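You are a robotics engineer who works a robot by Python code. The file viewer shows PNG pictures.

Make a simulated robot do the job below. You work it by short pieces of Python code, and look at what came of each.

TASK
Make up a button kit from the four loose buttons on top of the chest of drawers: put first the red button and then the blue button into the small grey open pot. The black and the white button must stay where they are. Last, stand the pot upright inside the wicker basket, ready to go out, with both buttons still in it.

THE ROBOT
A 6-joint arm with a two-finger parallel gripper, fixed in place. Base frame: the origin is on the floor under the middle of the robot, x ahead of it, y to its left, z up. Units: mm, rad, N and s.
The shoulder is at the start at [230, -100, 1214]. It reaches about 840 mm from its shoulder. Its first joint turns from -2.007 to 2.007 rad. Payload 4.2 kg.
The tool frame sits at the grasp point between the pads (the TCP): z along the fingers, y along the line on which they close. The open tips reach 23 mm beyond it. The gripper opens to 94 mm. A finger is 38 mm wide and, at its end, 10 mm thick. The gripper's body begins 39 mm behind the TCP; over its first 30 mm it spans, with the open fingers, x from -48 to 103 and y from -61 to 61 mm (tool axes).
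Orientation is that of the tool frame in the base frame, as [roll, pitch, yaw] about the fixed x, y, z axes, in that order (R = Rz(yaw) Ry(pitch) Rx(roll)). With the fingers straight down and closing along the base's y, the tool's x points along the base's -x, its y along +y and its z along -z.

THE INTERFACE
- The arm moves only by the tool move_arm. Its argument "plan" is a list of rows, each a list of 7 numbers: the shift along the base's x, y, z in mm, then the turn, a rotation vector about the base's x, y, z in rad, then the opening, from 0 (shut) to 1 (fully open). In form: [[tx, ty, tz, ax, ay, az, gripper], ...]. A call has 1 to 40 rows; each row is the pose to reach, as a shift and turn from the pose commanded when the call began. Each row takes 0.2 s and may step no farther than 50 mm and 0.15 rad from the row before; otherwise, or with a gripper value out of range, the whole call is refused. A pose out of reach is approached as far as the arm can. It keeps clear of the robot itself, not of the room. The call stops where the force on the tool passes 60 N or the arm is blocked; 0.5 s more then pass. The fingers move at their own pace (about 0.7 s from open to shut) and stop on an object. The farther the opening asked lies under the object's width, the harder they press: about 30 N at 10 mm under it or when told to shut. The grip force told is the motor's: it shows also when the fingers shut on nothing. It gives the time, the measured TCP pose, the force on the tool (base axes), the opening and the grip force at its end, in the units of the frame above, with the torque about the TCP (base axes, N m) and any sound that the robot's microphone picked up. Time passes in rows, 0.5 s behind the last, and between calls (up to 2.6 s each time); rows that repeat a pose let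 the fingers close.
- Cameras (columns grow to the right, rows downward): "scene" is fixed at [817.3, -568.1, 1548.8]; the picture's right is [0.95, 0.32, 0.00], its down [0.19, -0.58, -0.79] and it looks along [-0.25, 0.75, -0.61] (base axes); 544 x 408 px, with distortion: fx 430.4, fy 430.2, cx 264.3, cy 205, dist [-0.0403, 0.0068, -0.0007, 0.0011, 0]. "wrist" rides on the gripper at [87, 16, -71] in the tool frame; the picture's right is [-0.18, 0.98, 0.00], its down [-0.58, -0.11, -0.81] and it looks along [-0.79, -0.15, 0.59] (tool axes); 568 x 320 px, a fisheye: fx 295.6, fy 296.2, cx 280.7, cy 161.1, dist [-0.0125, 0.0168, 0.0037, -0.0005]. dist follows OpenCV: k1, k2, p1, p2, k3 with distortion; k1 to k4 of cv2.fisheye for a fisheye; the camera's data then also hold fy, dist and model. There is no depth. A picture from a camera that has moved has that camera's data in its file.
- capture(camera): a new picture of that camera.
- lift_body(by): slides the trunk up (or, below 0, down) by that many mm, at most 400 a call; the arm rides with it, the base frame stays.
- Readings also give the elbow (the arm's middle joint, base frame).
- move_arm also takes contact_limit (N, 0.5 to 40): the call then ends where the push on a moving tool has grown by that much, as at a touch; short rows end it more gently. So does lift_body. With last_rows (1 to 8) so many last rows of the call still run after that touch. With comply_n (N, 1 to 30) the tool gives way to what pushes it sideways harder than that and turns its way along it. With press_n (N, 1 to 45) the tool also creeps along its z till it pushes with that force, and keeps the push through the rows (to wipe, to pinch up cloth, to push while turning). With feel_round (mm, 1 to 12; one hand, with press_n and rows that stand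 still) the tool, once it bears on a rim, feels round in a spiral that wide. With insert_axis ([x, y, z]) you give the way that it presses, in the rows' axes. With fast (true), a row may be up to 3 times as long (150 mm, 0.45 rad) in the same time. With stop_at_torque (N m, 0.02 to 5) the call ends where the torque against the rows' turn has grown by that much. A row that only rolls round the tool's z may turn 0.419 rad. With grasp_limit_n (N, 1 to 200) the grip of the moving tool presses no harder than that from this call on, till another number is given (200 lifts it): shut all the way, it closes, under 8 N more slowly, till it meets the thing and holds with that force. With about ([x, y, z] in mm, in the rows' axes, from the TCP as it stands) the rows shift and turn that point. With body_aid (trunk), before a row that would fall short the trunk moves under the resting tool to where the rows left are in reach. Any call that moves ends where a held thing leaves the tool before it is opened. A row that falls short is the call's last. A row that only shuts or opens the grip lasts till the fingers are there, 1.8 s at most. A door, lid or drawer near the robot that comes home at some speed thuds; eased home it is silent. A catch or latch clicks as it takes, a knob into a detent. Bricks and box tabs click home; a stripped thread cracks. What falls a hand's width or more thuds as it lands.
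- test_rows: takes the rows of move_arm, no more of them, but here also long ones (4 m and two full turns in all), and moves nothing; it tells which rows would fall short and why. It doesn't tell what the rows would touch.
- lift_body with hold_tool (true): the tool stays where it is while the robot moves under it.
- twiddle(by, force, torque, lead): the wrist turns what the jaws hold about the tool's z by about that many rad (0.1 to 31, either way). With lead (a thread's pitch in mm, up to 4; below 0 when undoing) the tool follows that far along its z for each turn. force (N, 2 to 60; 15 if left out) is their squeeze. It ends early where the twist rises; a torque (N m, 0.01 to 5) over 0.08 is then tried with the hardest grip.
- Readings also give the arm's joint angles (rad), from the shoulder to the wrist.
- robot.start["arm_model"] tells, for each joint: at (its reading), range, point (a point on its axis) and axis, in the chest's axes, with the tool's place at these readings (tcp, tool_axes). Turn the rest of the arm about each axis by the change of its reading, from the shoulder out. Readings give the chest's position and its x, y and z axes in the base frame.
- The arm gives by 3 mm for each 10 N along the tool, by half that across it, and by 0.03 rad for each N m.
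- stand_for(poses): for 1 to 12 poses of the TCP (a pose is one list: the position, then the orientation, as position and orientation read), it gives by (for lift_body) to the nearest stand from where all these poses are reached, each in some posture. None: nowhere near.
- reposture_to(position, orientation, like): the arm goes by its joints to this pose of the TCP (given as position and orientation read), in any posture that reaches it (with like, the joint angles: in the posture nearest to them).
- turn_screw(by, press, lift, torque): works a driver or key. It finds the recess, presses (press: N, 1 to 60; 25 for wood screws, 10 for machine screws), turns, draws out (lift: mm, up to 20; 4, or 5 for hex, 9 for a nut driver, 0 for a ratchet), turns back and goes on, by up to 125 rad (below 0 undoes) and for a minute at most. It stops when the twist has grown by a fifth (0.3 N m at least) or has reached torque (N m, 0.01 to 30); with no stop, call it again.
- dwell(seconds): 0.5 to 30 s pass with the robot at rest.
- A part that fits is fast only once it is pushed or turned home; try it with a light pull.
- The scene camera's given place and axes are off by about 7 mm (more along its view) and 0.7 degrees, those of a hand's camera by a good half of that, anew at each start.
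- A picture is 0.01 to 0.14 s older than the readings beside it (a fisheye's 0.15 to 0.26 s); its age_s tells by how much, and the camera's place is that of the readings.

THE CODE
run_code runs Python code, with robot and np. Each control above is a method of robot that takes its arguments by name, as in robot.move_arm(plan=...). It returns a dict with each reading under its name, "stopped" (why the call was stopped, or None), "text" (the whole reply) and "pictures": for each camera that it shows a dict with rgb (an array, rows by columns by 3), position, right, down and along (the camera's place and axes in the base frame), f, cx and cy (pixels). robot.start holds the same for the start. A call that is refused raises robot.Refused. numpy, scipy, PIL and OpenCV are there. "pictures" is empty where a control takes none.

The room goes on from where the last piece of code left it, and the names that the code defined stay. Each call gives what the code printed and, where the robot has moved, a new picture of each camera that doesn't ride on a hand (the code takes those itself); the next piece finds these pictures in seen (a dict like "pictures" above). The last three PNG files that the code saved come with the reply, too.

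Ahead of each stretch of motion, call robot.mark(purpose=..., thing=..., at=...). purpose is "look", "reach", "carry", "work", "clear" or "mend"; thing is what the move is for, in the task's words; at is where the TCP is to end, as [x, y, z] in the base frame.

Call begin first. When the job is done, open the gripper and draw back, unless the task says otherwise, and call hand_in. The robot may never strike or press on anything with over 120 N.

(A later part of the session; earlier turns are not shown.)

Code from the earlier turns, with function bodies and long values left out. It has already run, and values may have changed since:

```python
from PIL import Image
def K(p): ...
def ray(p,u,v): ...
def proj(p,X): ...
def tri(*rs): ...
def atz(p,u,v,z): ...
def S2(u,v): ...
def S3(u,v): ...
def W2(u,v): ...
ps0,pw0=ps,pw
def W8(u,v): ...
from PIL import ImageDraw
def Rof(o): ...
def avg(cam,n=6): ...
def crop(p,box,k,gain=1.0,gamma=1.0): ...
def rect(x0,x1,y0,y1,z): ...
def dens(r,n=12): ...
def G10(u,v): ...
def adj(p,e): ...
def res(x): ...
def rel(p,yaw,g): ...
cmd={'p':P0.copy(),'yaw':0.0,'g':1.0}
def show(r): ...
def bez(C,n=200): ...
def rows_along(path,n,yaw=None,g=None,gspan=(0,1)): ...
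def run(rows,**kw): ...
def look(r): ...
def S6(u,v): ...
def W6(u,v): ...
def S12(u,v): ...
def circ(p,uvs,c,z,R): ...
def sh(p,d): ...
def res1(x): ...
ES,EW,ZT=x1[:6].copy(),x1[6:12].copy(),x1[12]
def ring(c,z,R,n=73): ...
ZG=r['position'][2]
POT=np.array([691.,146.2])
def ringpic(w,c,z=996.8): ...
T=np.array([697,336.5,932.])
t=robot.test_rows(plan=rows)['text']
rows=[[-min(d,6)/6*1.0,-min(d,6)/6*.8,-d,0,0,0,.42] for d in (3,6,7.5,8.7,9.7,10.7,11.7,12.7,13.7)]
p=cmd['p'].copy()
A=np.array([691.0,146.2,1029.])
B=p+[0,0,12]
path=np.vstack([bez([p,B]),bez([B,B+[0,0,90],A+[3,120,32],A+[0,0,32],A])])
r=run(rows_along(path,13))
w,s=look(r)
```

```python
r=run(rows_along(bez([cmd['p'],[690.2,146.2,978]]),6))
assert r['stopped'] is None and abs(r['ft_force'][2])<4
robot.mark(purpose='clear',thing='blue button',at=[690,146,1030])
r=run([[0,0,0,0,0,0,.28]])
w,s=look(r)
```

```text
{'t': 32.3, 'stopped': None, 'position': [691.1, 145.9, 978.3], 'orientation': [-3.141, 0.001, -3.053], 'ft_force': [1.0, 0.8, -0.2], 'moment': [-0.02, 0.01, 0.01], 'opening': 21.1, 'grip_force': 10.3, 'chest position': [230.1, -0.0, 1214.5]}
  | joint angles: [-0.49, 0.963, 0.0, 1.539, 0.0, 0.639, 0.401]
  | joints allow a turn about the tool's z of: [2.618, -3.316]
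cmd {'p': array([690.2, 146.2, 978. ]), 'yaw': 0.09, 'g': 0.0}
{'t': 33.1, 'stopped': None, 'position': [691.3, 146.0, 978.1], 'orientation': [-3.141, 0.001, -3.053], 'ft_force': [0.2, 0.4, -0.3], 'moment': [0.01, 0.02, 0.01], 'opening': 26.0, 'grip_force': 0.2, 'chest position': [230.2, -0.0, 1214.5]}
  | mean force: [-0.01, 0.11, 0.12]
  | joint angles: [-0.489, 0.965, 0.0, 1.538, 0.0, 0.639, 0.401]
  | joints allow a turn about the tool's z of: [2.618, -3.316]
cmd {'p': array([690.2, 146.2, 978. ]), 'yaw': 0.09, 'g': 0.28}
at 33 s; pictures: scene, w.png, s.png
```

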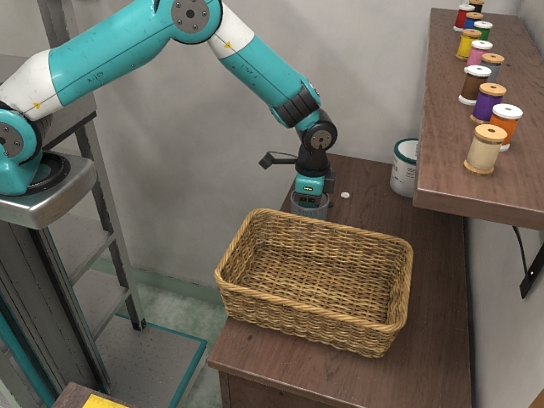

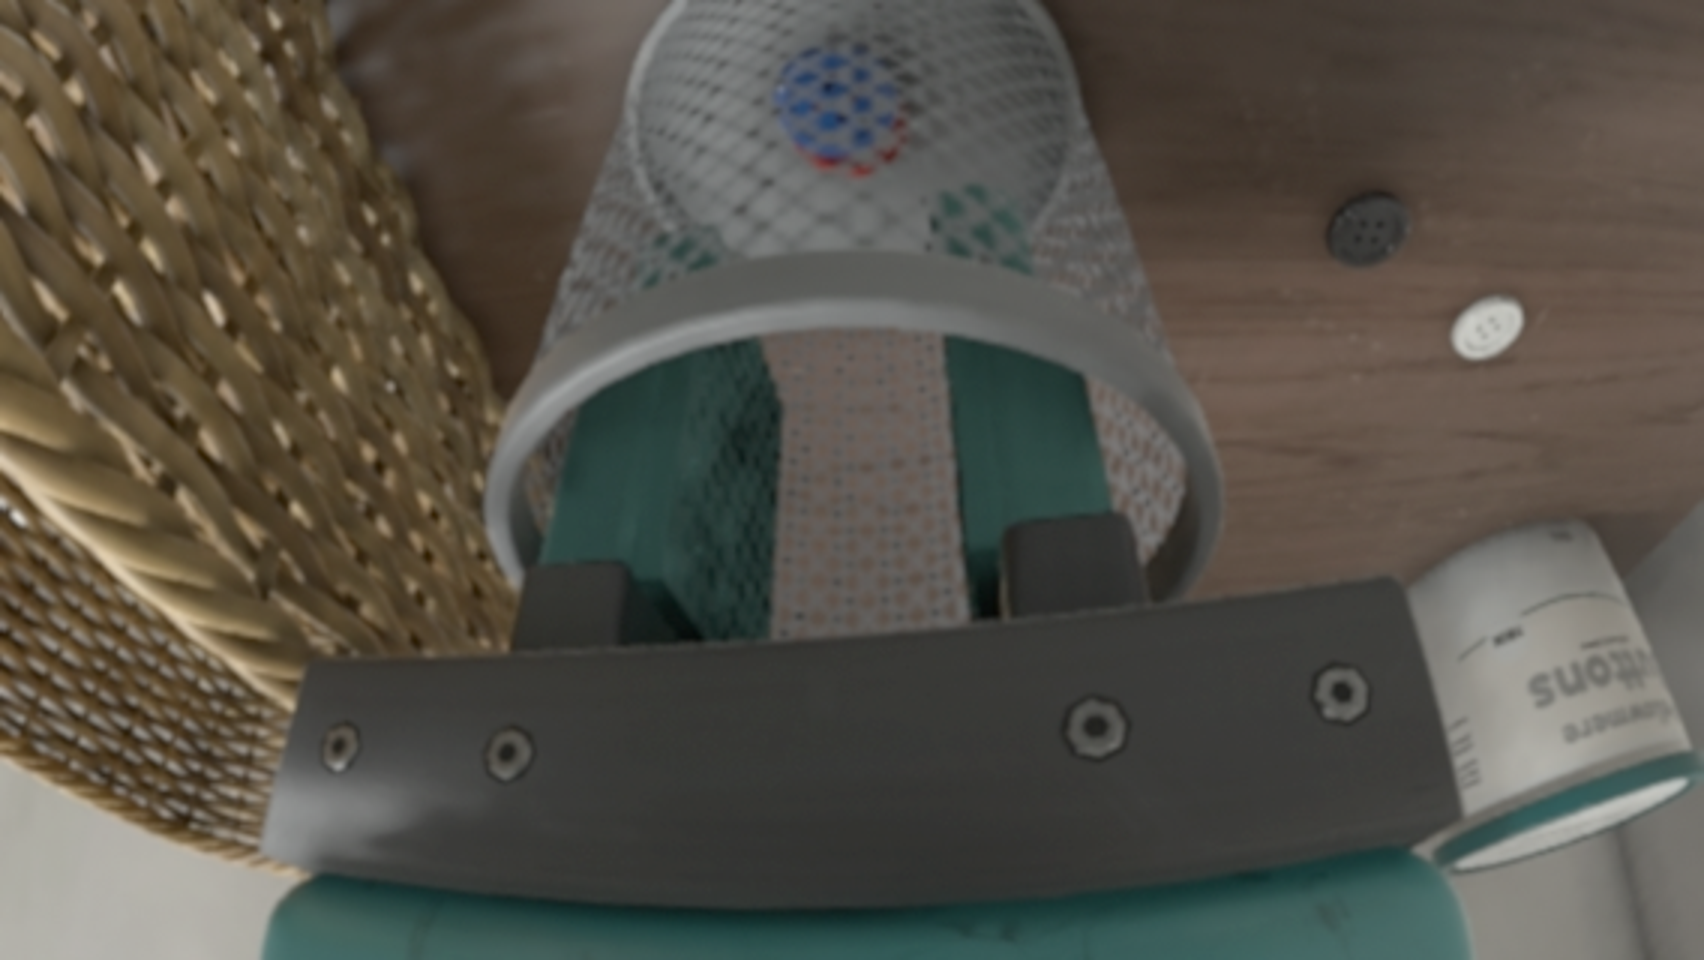

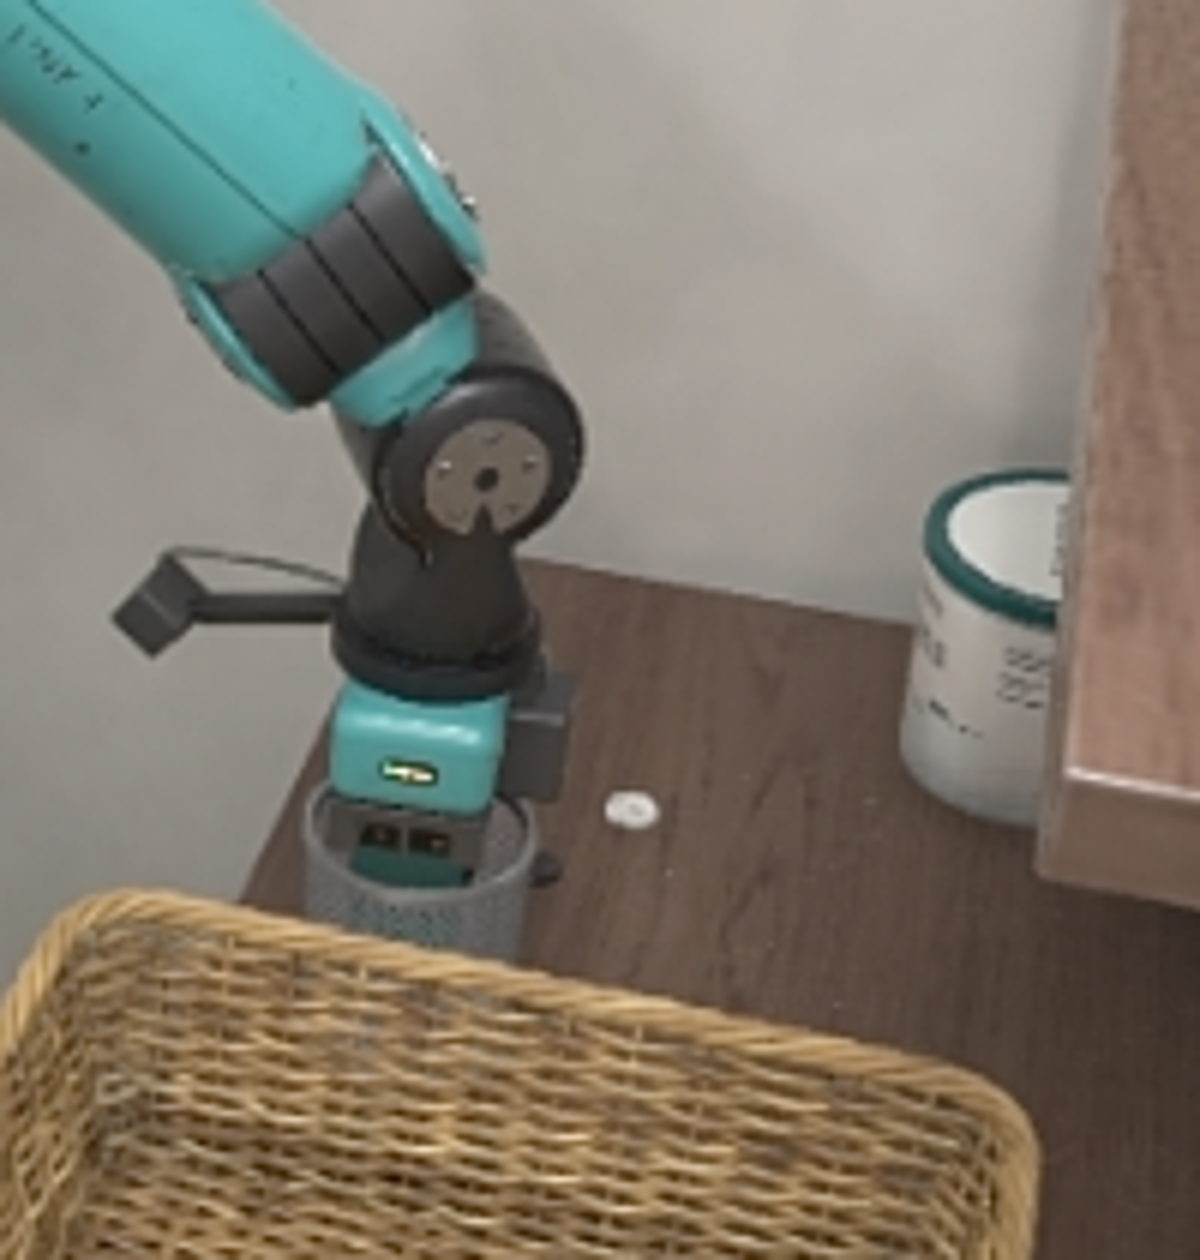

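```python
z0=cmd['p'][2]
rows=[[0,0,z-z0,0,0,0,g] for z,g in [(983,.28),(997,.28),(1014,.28),(1027,.28),(1033,.28),(1035,.4),(1036,1.)]]
r=run(rows)
w,s=look(r);ringpic(w,[690.3,146])
```

```text
{'t': 34.8, 'stopped': None, 'position': [691.1, 145.2, 1036.6], 'orientation': [-3.141, 0.001, -3.053], 'ft_force': [-0.2, -0.3, -0.3], 'moment': [0.02, -0.01, 0.01], 'opening': 93.7, 'grip_force': 0.1, 'chest position': [230.1, -0.0, 1214.5]}
  | joint angles: [-0.489, 0.846, 0.0, 1.557, 0.0, 0.74, 0.4]
  | joints allow a turn about the tool's z of: [2.618, -3.316]
cmd {'p': array([ 690.2,  146.2, 1036. ]), 'yaw': 0.09, 'g': 1.0}
at 35 s; pictures: scene, s.png, w.png
```

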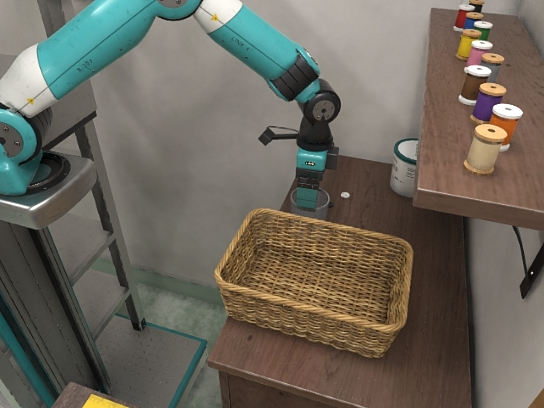

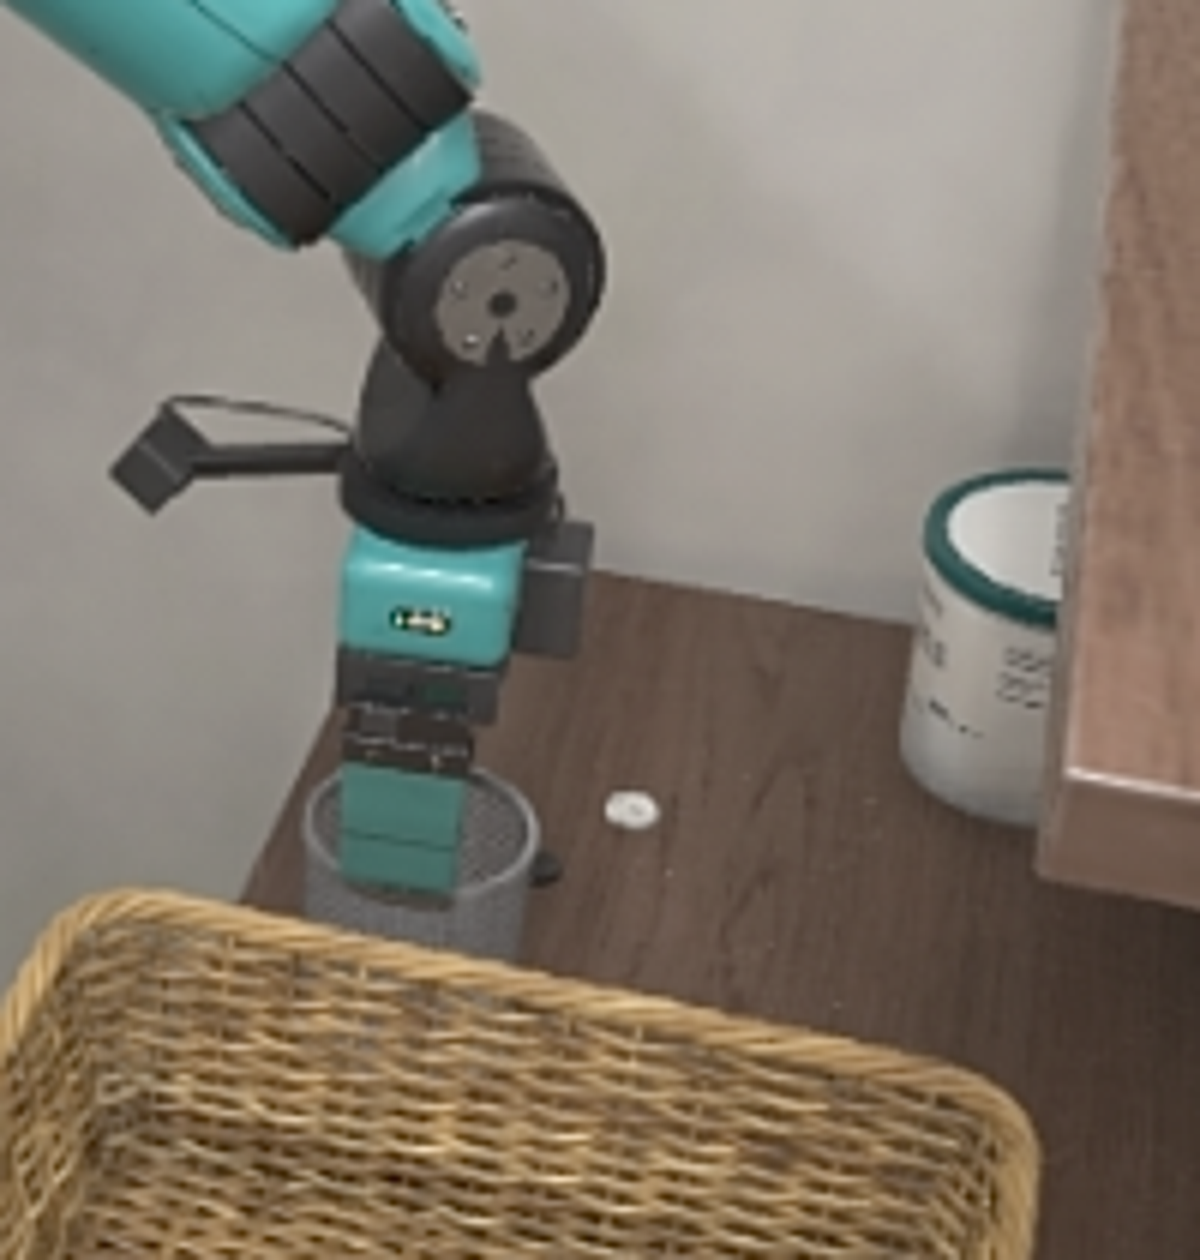

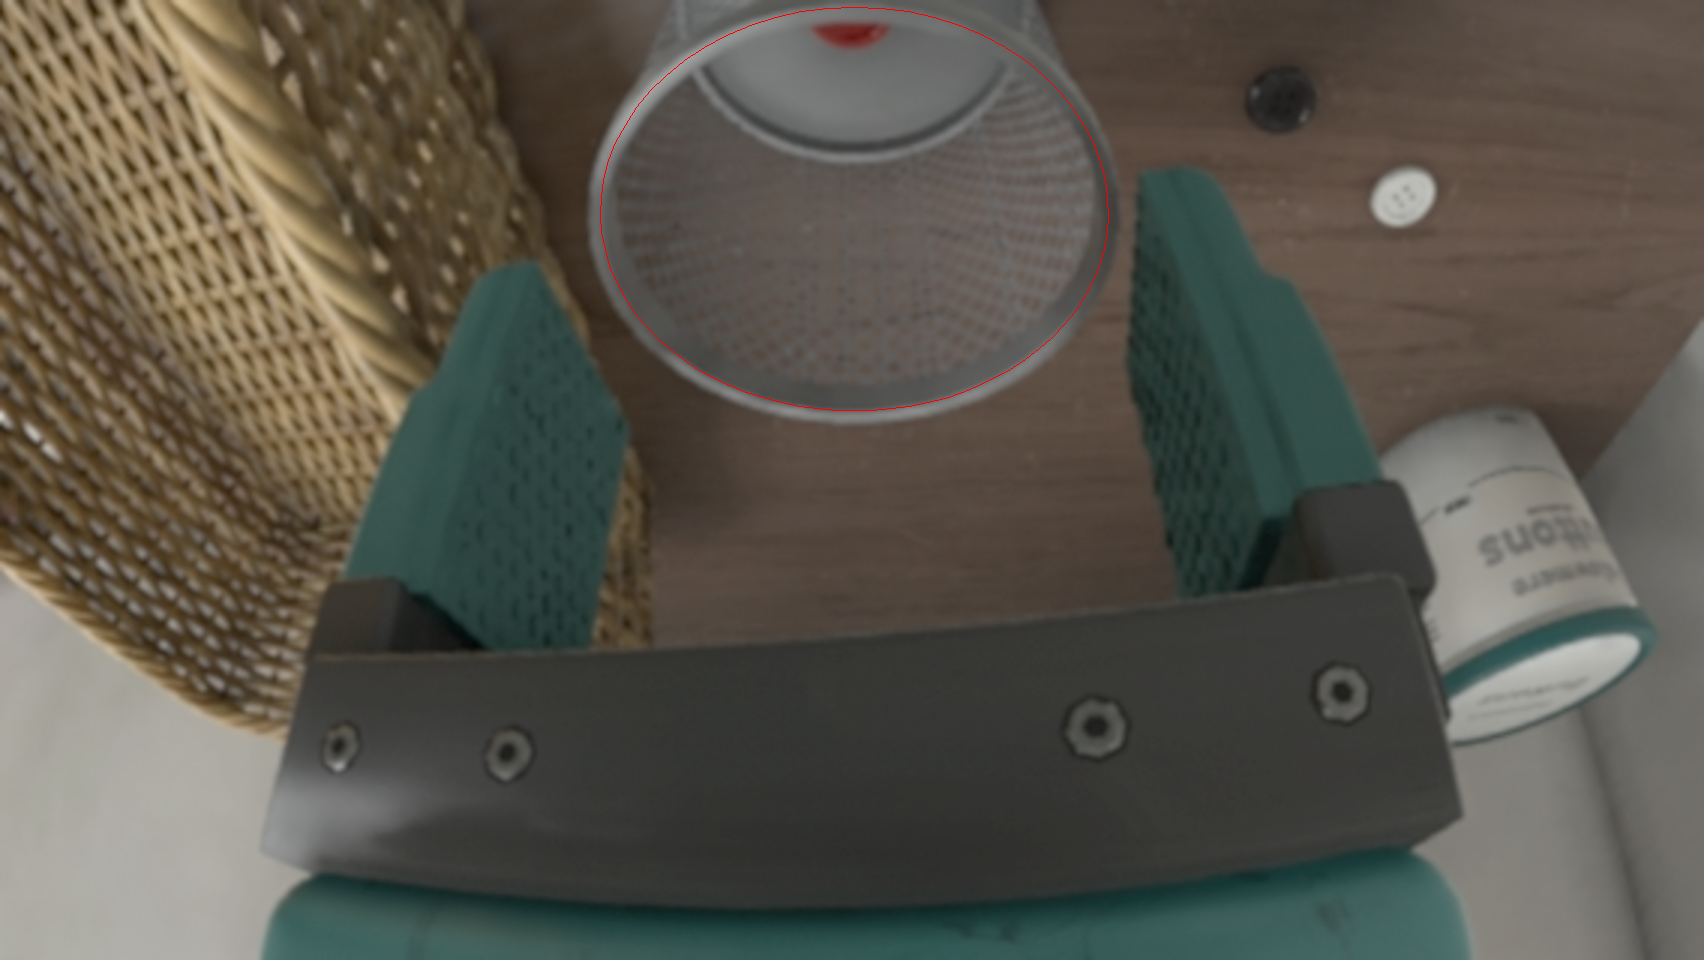

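```python
robot.mark(purpose='reach',thing='small grey open pot',at=[690,146,984])
r=run(rows_along(bez([cmd['p'],[690.0,146.6,984]]),5))
assert r['stopped'] is None and abs(r['ft_force'][2])<4
r=run([[0,0,0,0,0,0,0.0]],grasp_limit_n=14)
w,s=look(r)
a=adj(s,ES);b=adj(pw0,EW)
for z in (1000,1005,1010):
    C=np.array([atz(a,*S3(*q),z) for q in [(775,625),(1240,725),(1205,990),(645,835)]]);print(z,C,C.mean(0),[atz(b,*W2(*q),z) for q in [(420,190),(520,412),(188,235)]])
im,f=crop(s,(200,150,430,370),6,1,.9);d=ImageDraw.Draw(im)
for z in (905,1005): d.line(f(proj(a,ring([745,-32],z,41))),fill='red',width=2)
im.save('s.png')
```

```text
{'t': 36.2, 'stopped': None, 'position': [690.1, 145.7, 982.8], 'orientation': [-3.141, 0.001, -3.053], 'ft_force': [0.0, 0.7, -0.4], 'moment': [0.01, 0.0, 0.01], 'opening': 93.7, 'grip_force': 0.2, 'chest position': [230.2, -0.0, 1214.5]}
  | joint angles: [-0.49, 0.953, 0.0, 1.545, 0.0, 0.644, 0.401]
  | joints allow a turn about the tool's z of: [2.618, -3.316]
cmd {'p': array([690. , 146.6, 984. ]), 'yaw': 0.09, 'g': 1.0}
{'t': 37.6, 'stopped': None, 'position': [690.3, 145.7, 982.7], 'orientation': [-3.141, 0.001, -3.053], 'ft_force': [0.0, -0.4, 0.0], 'moment': [-0.04, 0.0, 0.01], 'opening': 79.3, 'grip_force': 12.1, 'chest position': [230.2, -0.0, 1214.5]}
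  | mean force: [-0.26, 0.08, 0.08]
  | joint angles: [-0.49, 0.955, 0.0, 1.543, 0.0, 0.644, 0.4]
  | joints allow a turn about the tool's z of: [2.618, -3.316]
cmd {'p': array([690. , 146.6, 984. ]), 'yaw': 0.09, 'g': 0.0}
1000 [[ 601.1   71.4 1000. ]
 [ 906.5   69.3 1000. ]
 [ 900.8 -137.6 1000. ]
 [ 592.9 -130.6 1000. ]] [ 750.3  -31.9 1000. ] [array([ 603.8,   61. , 1000. ]), array([ 900.5,   53.6, 1000. ]), array([ 597.6, -135.9, 1000. ])]
1005 [[ 603.2   65.5 1005. ]
 [ 905.8   63.4 1005. ]
 [ 900.  -141.6 1005. ]
 [ 595.  -134.7 1005. ]] [ 751.   -36.8 1005. ] [array([ 599.9,   63.3, 1005. ]), array([ 891.3,   56.1, 1005. ]), array([ 593.8, -130. , 1005. ])]
1010 [[ 605.2   59.6 1010. ]
 [ 905.    57.5 1010. ]
 [ 899.3 -145.6 1010. ]
 [ 597.1 -138.7 1010. ]] [ 751.6  -41.8 1010. ] [array([ 596. ,   65.7, 1010. ]), array([ 882.1,   58.6, 1010. ]), array([ 590. , -124.1, 1010. ])]
at 38 s; pictures: scene, w.png, s.png
```

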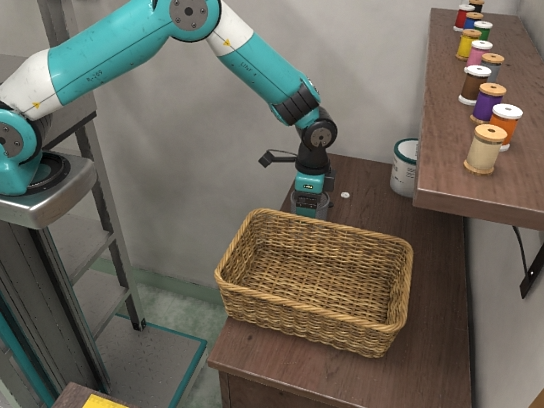

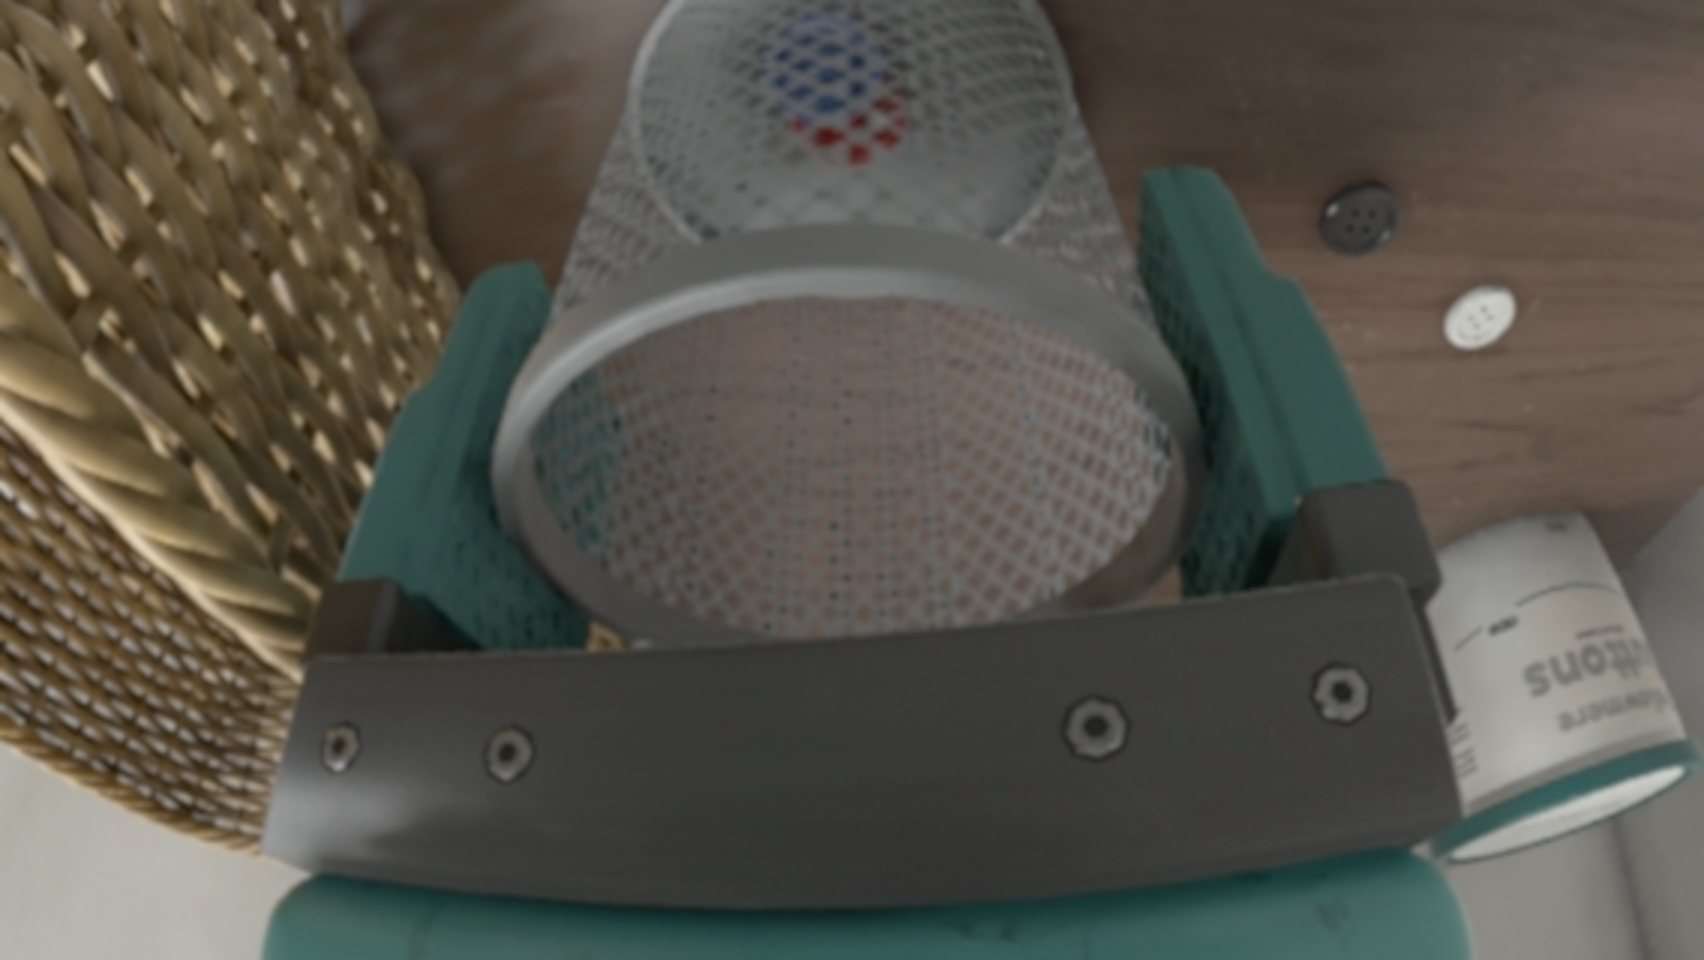

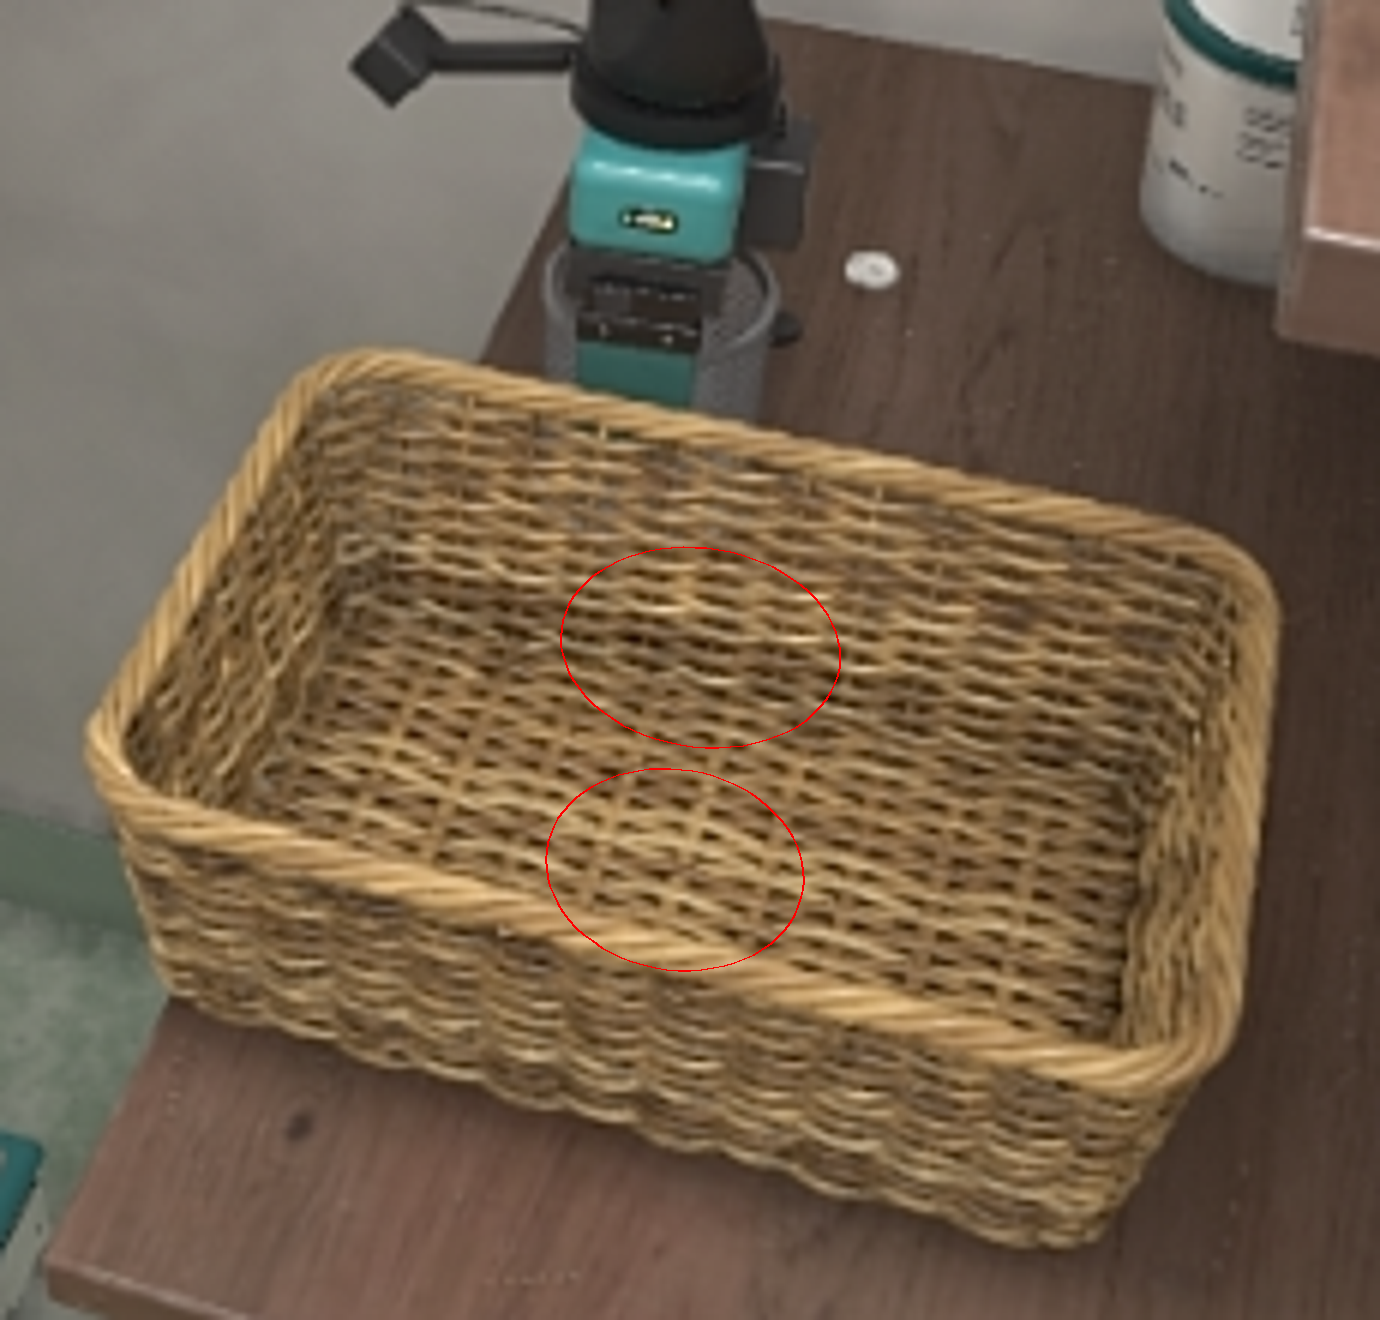

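```python
robot.mark(purpose='carry',thing='small grey open pot',at=[735,-35,990])
p=cmd['p'].copy();A=np.array([p[0],p[1],1085.]);T=np.array([735,-35,1004.]);B=np.array([735,-35,1080.])
path=np.vstack([bez([p,A]),bez([A,A+[0,0,72],B+[0,0,77],B]),bez([B,T])])
rows=rows_along(path,19);print(np.array(rows)[:,:3]+p)
r=run(rows)
w,s=look(r);crop(s,(200,130,430,370),5,1,.9)[0].save('s.png')
```

```text
[[ 690.   146.6  986.8]
 [ 690.   146.6  995.3]
 [ 690.   146.6 1009.2]
 [ 690.   146.6 1028. ]
 [ 690.   146.6 1051.4]
 [ 690.   146.6 1078.6]
 [ 691.7  139.6 1107.4]
 [ 697.9  114.8 1127.1]
 [ 705.7   83.2 1136.4]
 [ 714.    49.8 1138.2]
 [ 722.1   17.2 1133.1]
 [ 729.2  -11.7 1120.2]
 [ 734.1  -31.2 1098.1]
 [ 735.   -35.  1071.4]
 [ 735.   -35.  1048. ]
 [ 735.   -35.  1029.2]
 [ 735.   -35.  1015.3]
 [ 735.   -35.  1006.8]
 [ 735.   -35.  1004. ]]
{'t': 41.8, 'stopped': None, 'position': [734.8, -36.7, 1004.7], 'orientation': [-3.141, -0.001, -3.053], 'ft_force': [-0.4, 0.1, -1.3], 'moment': [0.02, 0.04, -0.02], 'opening': 79.3, 'grip_force': 12.3, 'chest position': [230.2, -0.1, 1214.4]}
  | joint angles: [-0.126, 0.881, 0.0, 1.616, 0.0, 0.644, 0.037]
  | joints allow a turn about the tool's z of: [2.967, -2.967]
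cmd {'p': array([ 735.,  -35., 1004.]), 'yaw': 0.09, 'g': 0.0}
at 42 s; pictures: scene, w.png, s.png
```

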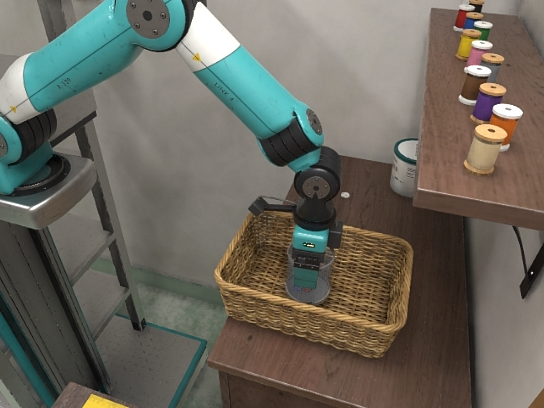

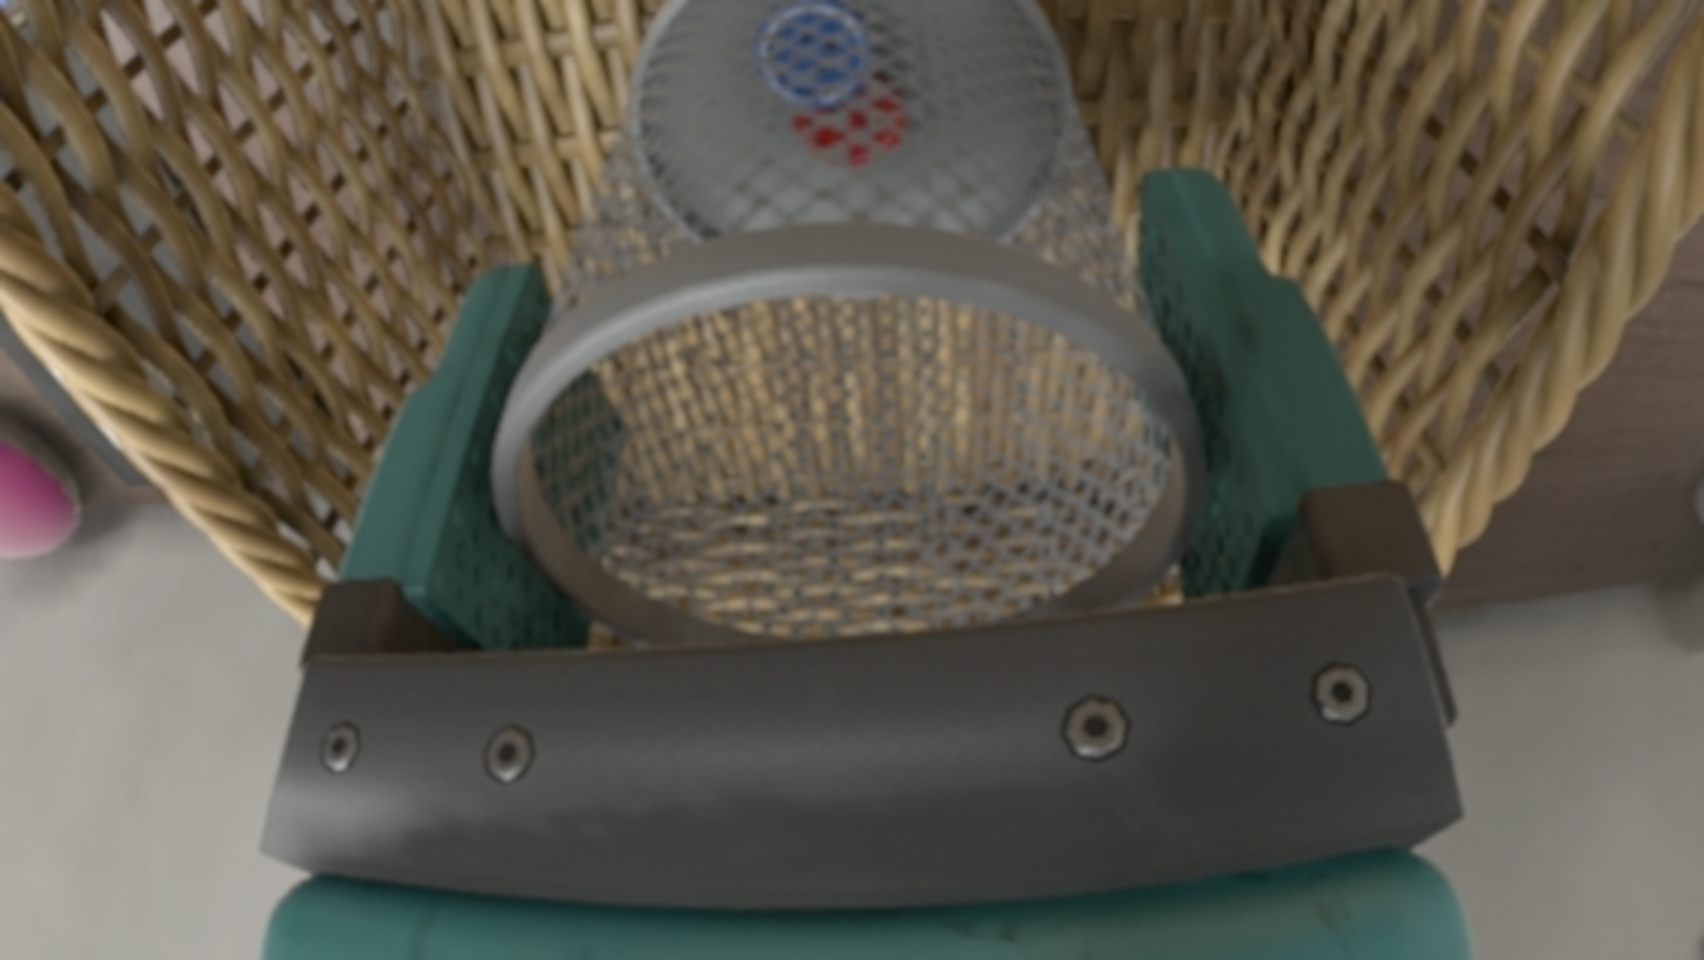

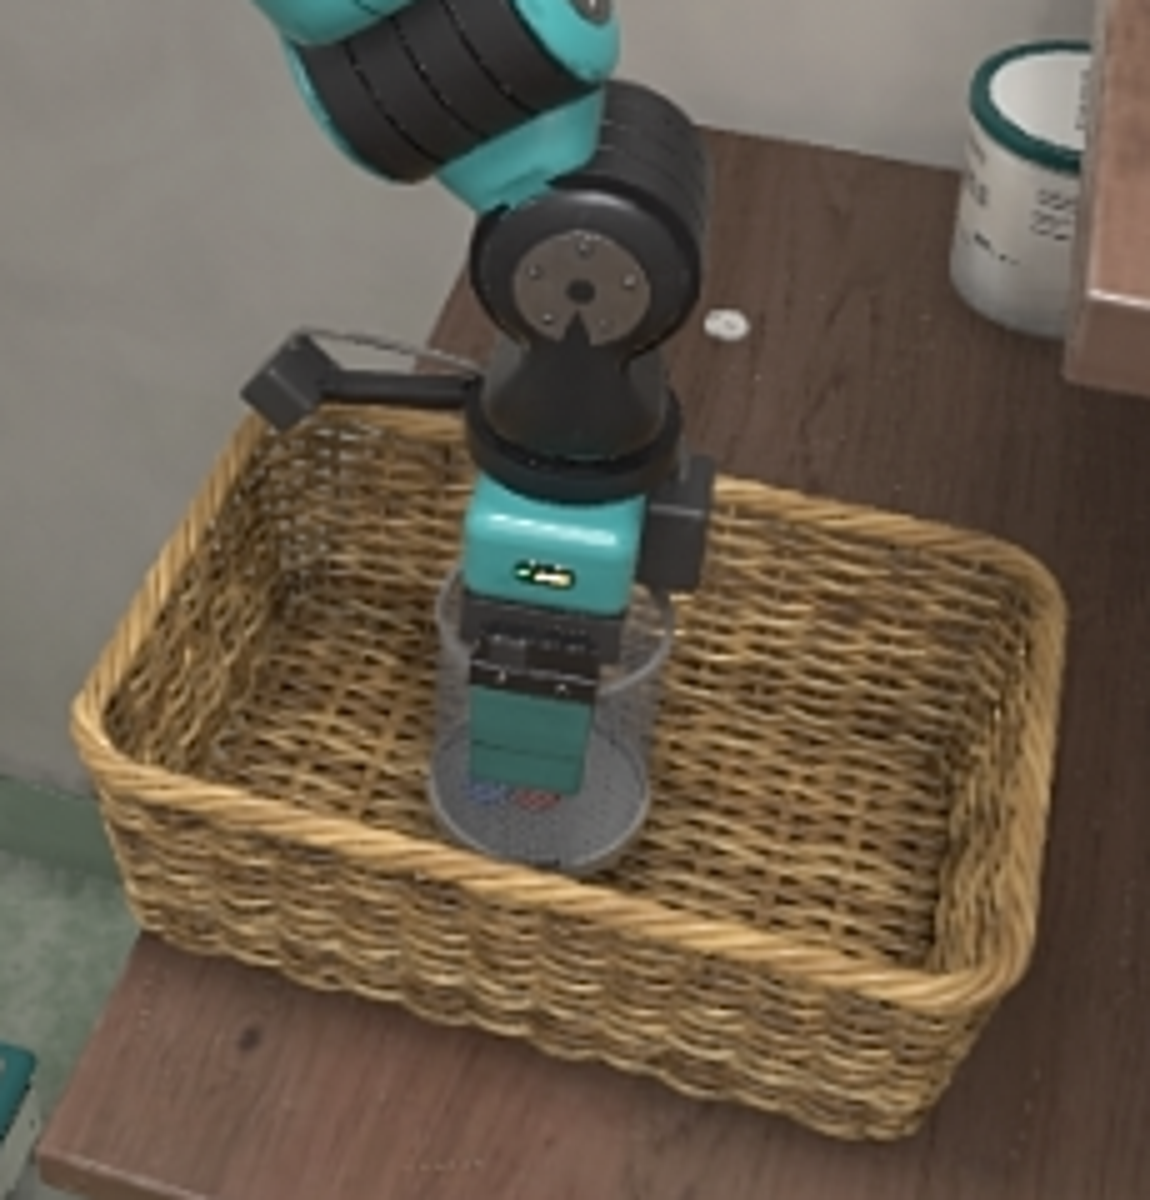

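```python
rows=[[0,0,-d,0,0,0,0.] for d in (3,6,9,11,13,15,17,19,21,22.5)]
r=run(rows,contact_limit=3)
w,s=look(r);crop(s,(200,130,430,370),5,1,.9)[0].save('s.png')
```

```text
{'t': 43.7, 'stopped': "stopped in row 7: the force on the tool changed by as much as was asked; the commanded pose now lies on the row's line, as far along as the tool got", 'position': [735.3, -36.2, 990.7], 'orientation': [-3.141, 0.001, -3.053], 'ft_force': [0.0, 0.2, -0.2], 'moment': [0.0, -0.01, -0.02], 'opening': 79.3, 'grip_force': 11.9, 'chest position': [230.2, -0.1, 1214.5]}
  | joint angles: [-0.126, 0.913, 0.0, 1.604, 0.002, 0.623, 0.037]
  | joints allow a turn about the tool's z of: [2.967, -2.967]
  | stopped in row 7: the force on the tool changed by as much as was asked; the commanded pose now lies on the row's line, as far along as the tool got
cmd {'p': array([735.3, -36.2, 990.7]), 'yaw': 0.09, 'g': 0.0}
at 44 s; pictures: scene, w.png, s.png
```

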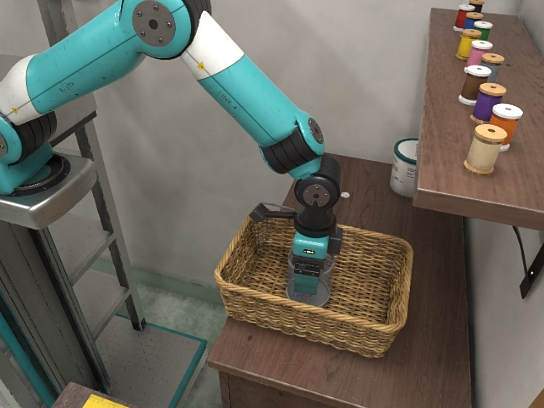

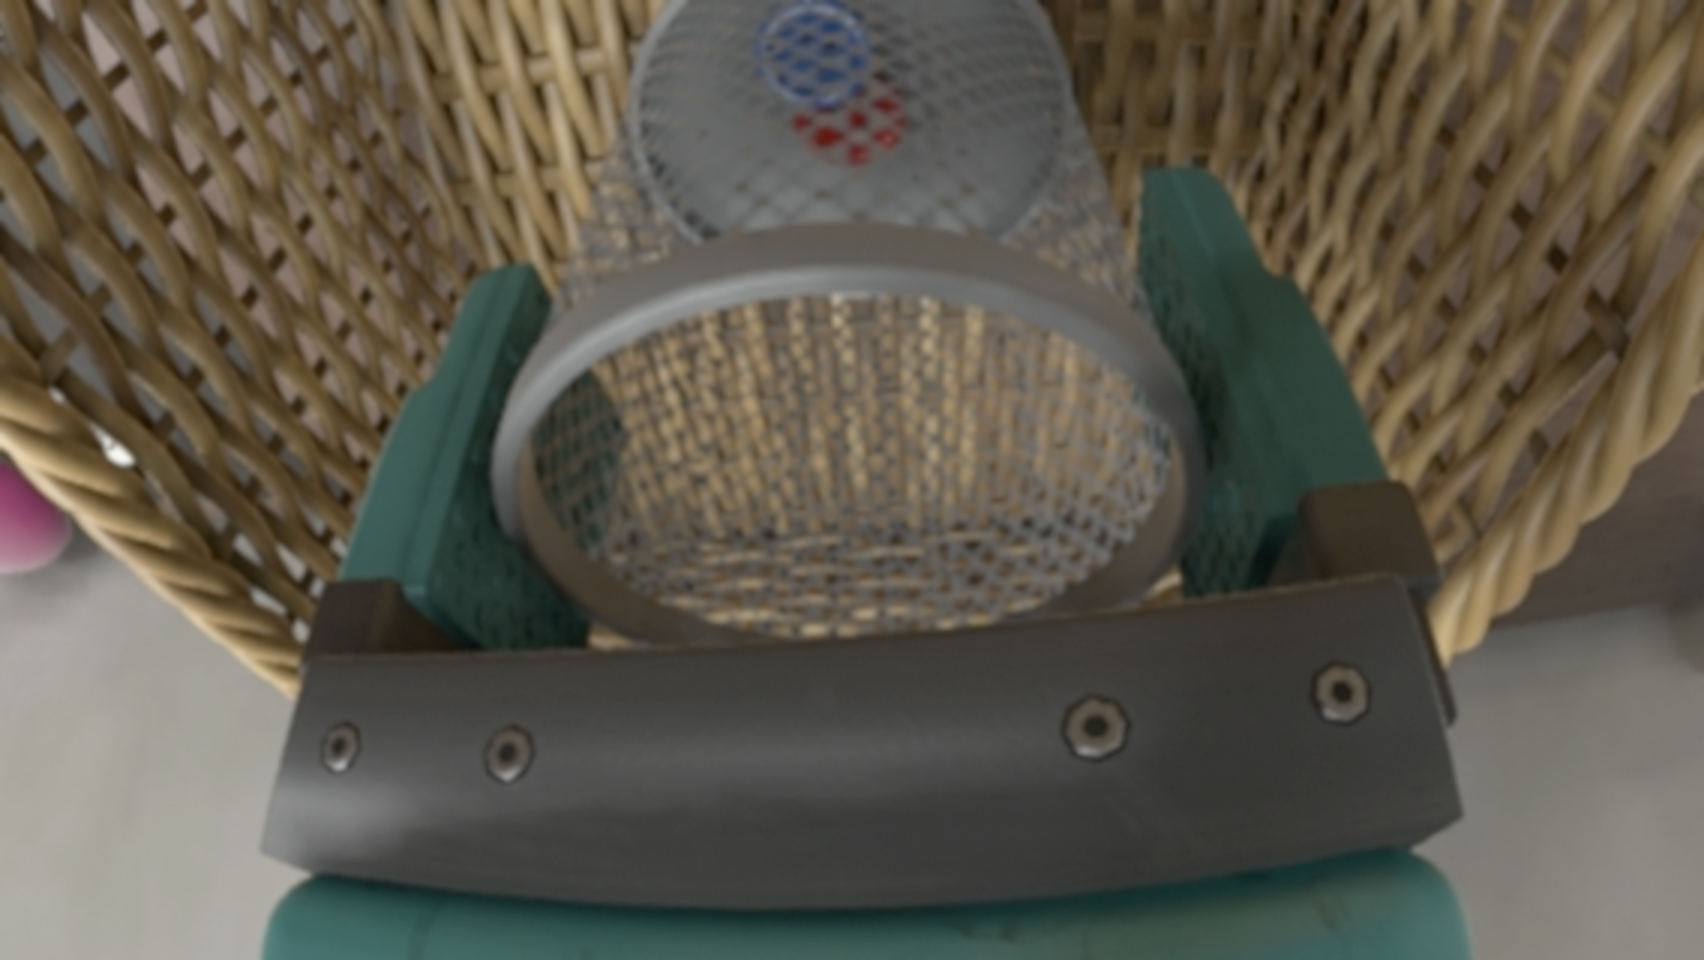

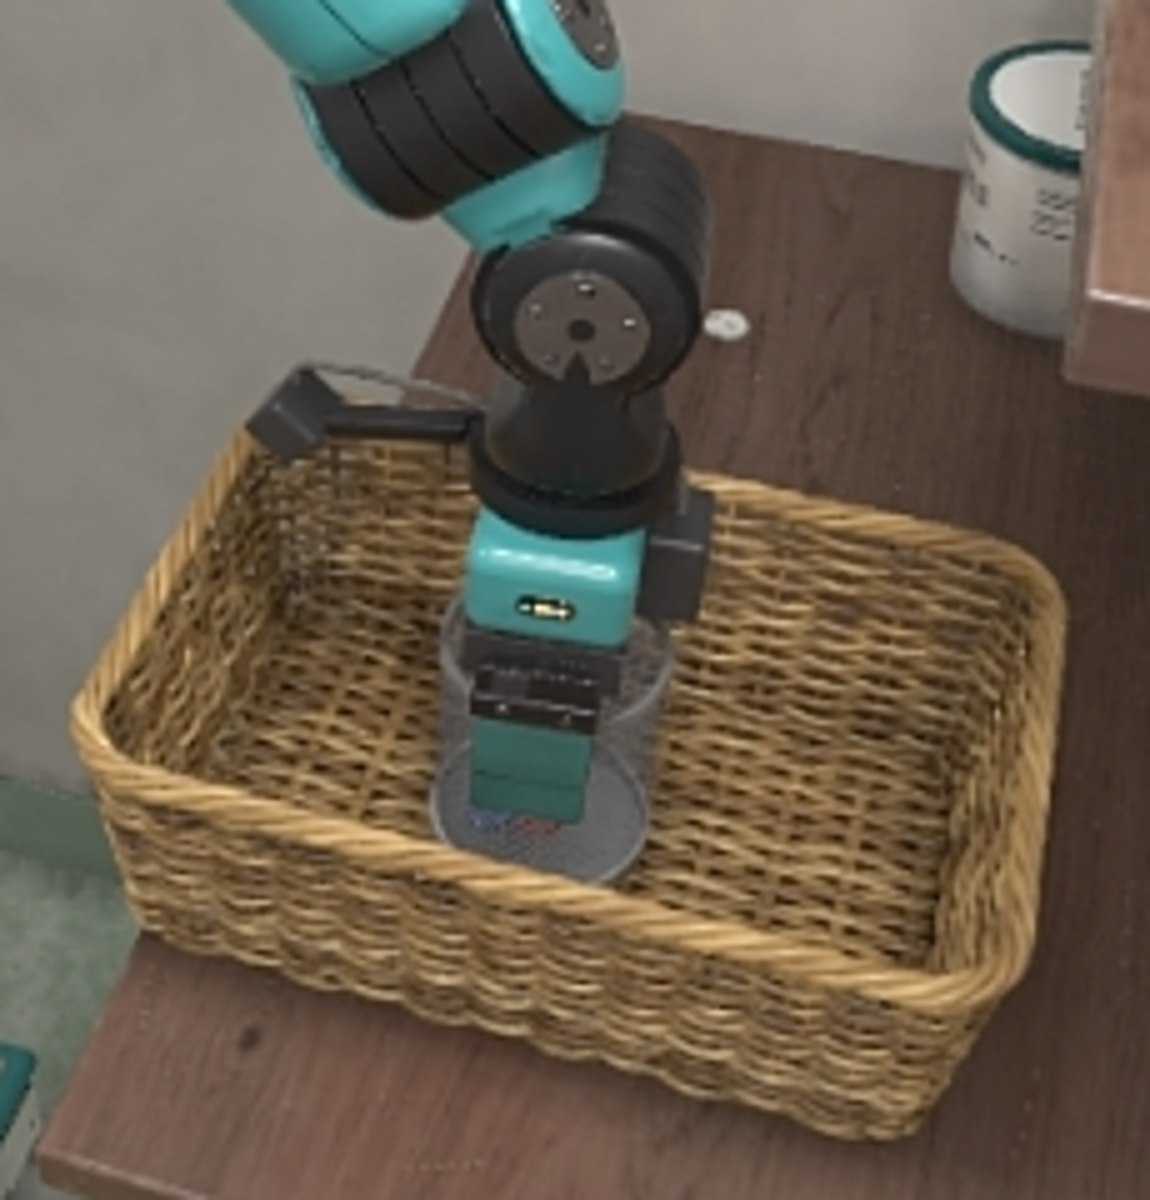

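```python
T=np.array([610,-36,1160.])
robot.mark(purpose='clear',thing='small grey open pot',at=list(map(float,T)))
r=run([[0,0,0,0,0,0,1.0]])
assert r['opening']>88
p=cmd['p'].copy();A=np.array([p[0],p[1],1045.])
r=run(rows_along(np.vstack([bez([p,A]),bez([A,A+[0,0,80],T])]),10))
w,s=look(r);crop(s,(200,130,430,370),5,1,.9)[0].save('s.png')
a=adj(s,ES)
print(proj(a,[[718.2,258.3,902],[749,309,902]]),S2(556,598),S2(683,519))
D=np.abs(s['rgb'].astype(int)-ps0['rgb']).max(2);Image.fromarray(np.clip(D*3,0,255).astype(np.uint8)).resize((1088,816)).save('d.png')
```

```text
{'t': 44.7, 'stopped': None, 'position': [736.3, -36.6, 990.5], 'orientation': [-3.141, 0.001, -3.053], 'ft_force': [0.5, 0.4, 0.5], 'moment': [0.0, 0.03, 0.0], 'opening': 94.0, 'grip_force': 0.0, 'chest position': [230.2, -0.0, 1214.5]}
  | mean force: [-0.1, -0.48, 0.0]
  | joint angles: [-0.127, 0.913, 0.0, 1.606, 0.0, 0.623, 0.038]
  | joints allow a turn about the tool's z of: [2.967, -2.967]
cmd {'p': array([735.3, -36.2, 990.7]), 'yaw': 0.09, 'g': 1.0}
{'t': 47.1, 'stopped': None, 'position': [611.7, -35.0, 1160.4], 'orientation': [-3.141, 0.001, -3.053], 'ft_force': [0.4, 0.1, -0.7], 'moment': [-0.04, -0.02, 0.02], 'opening': 94.0, 'grip_force': 0.0, 'chest position': [230.1, -0.1, 1214.5]}
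  | joint angles: [-0.169, 0.319, 0.0, 2.053, 0.002, 0.768, 0.079]
  | joints allow a turn about the tool's z of: [2.793, -2.967]
cmd {'p': array([ 610.,  -36., 1160.]), 'yaw': 0.09, 'g': 1.0}
[[328.6 203.5]
 [344.8 194. ]] (329.0625, 204.3125) (344.9375, 194.4375)
at 47 s; pictures: scene, w.png, s.png, d.png
```

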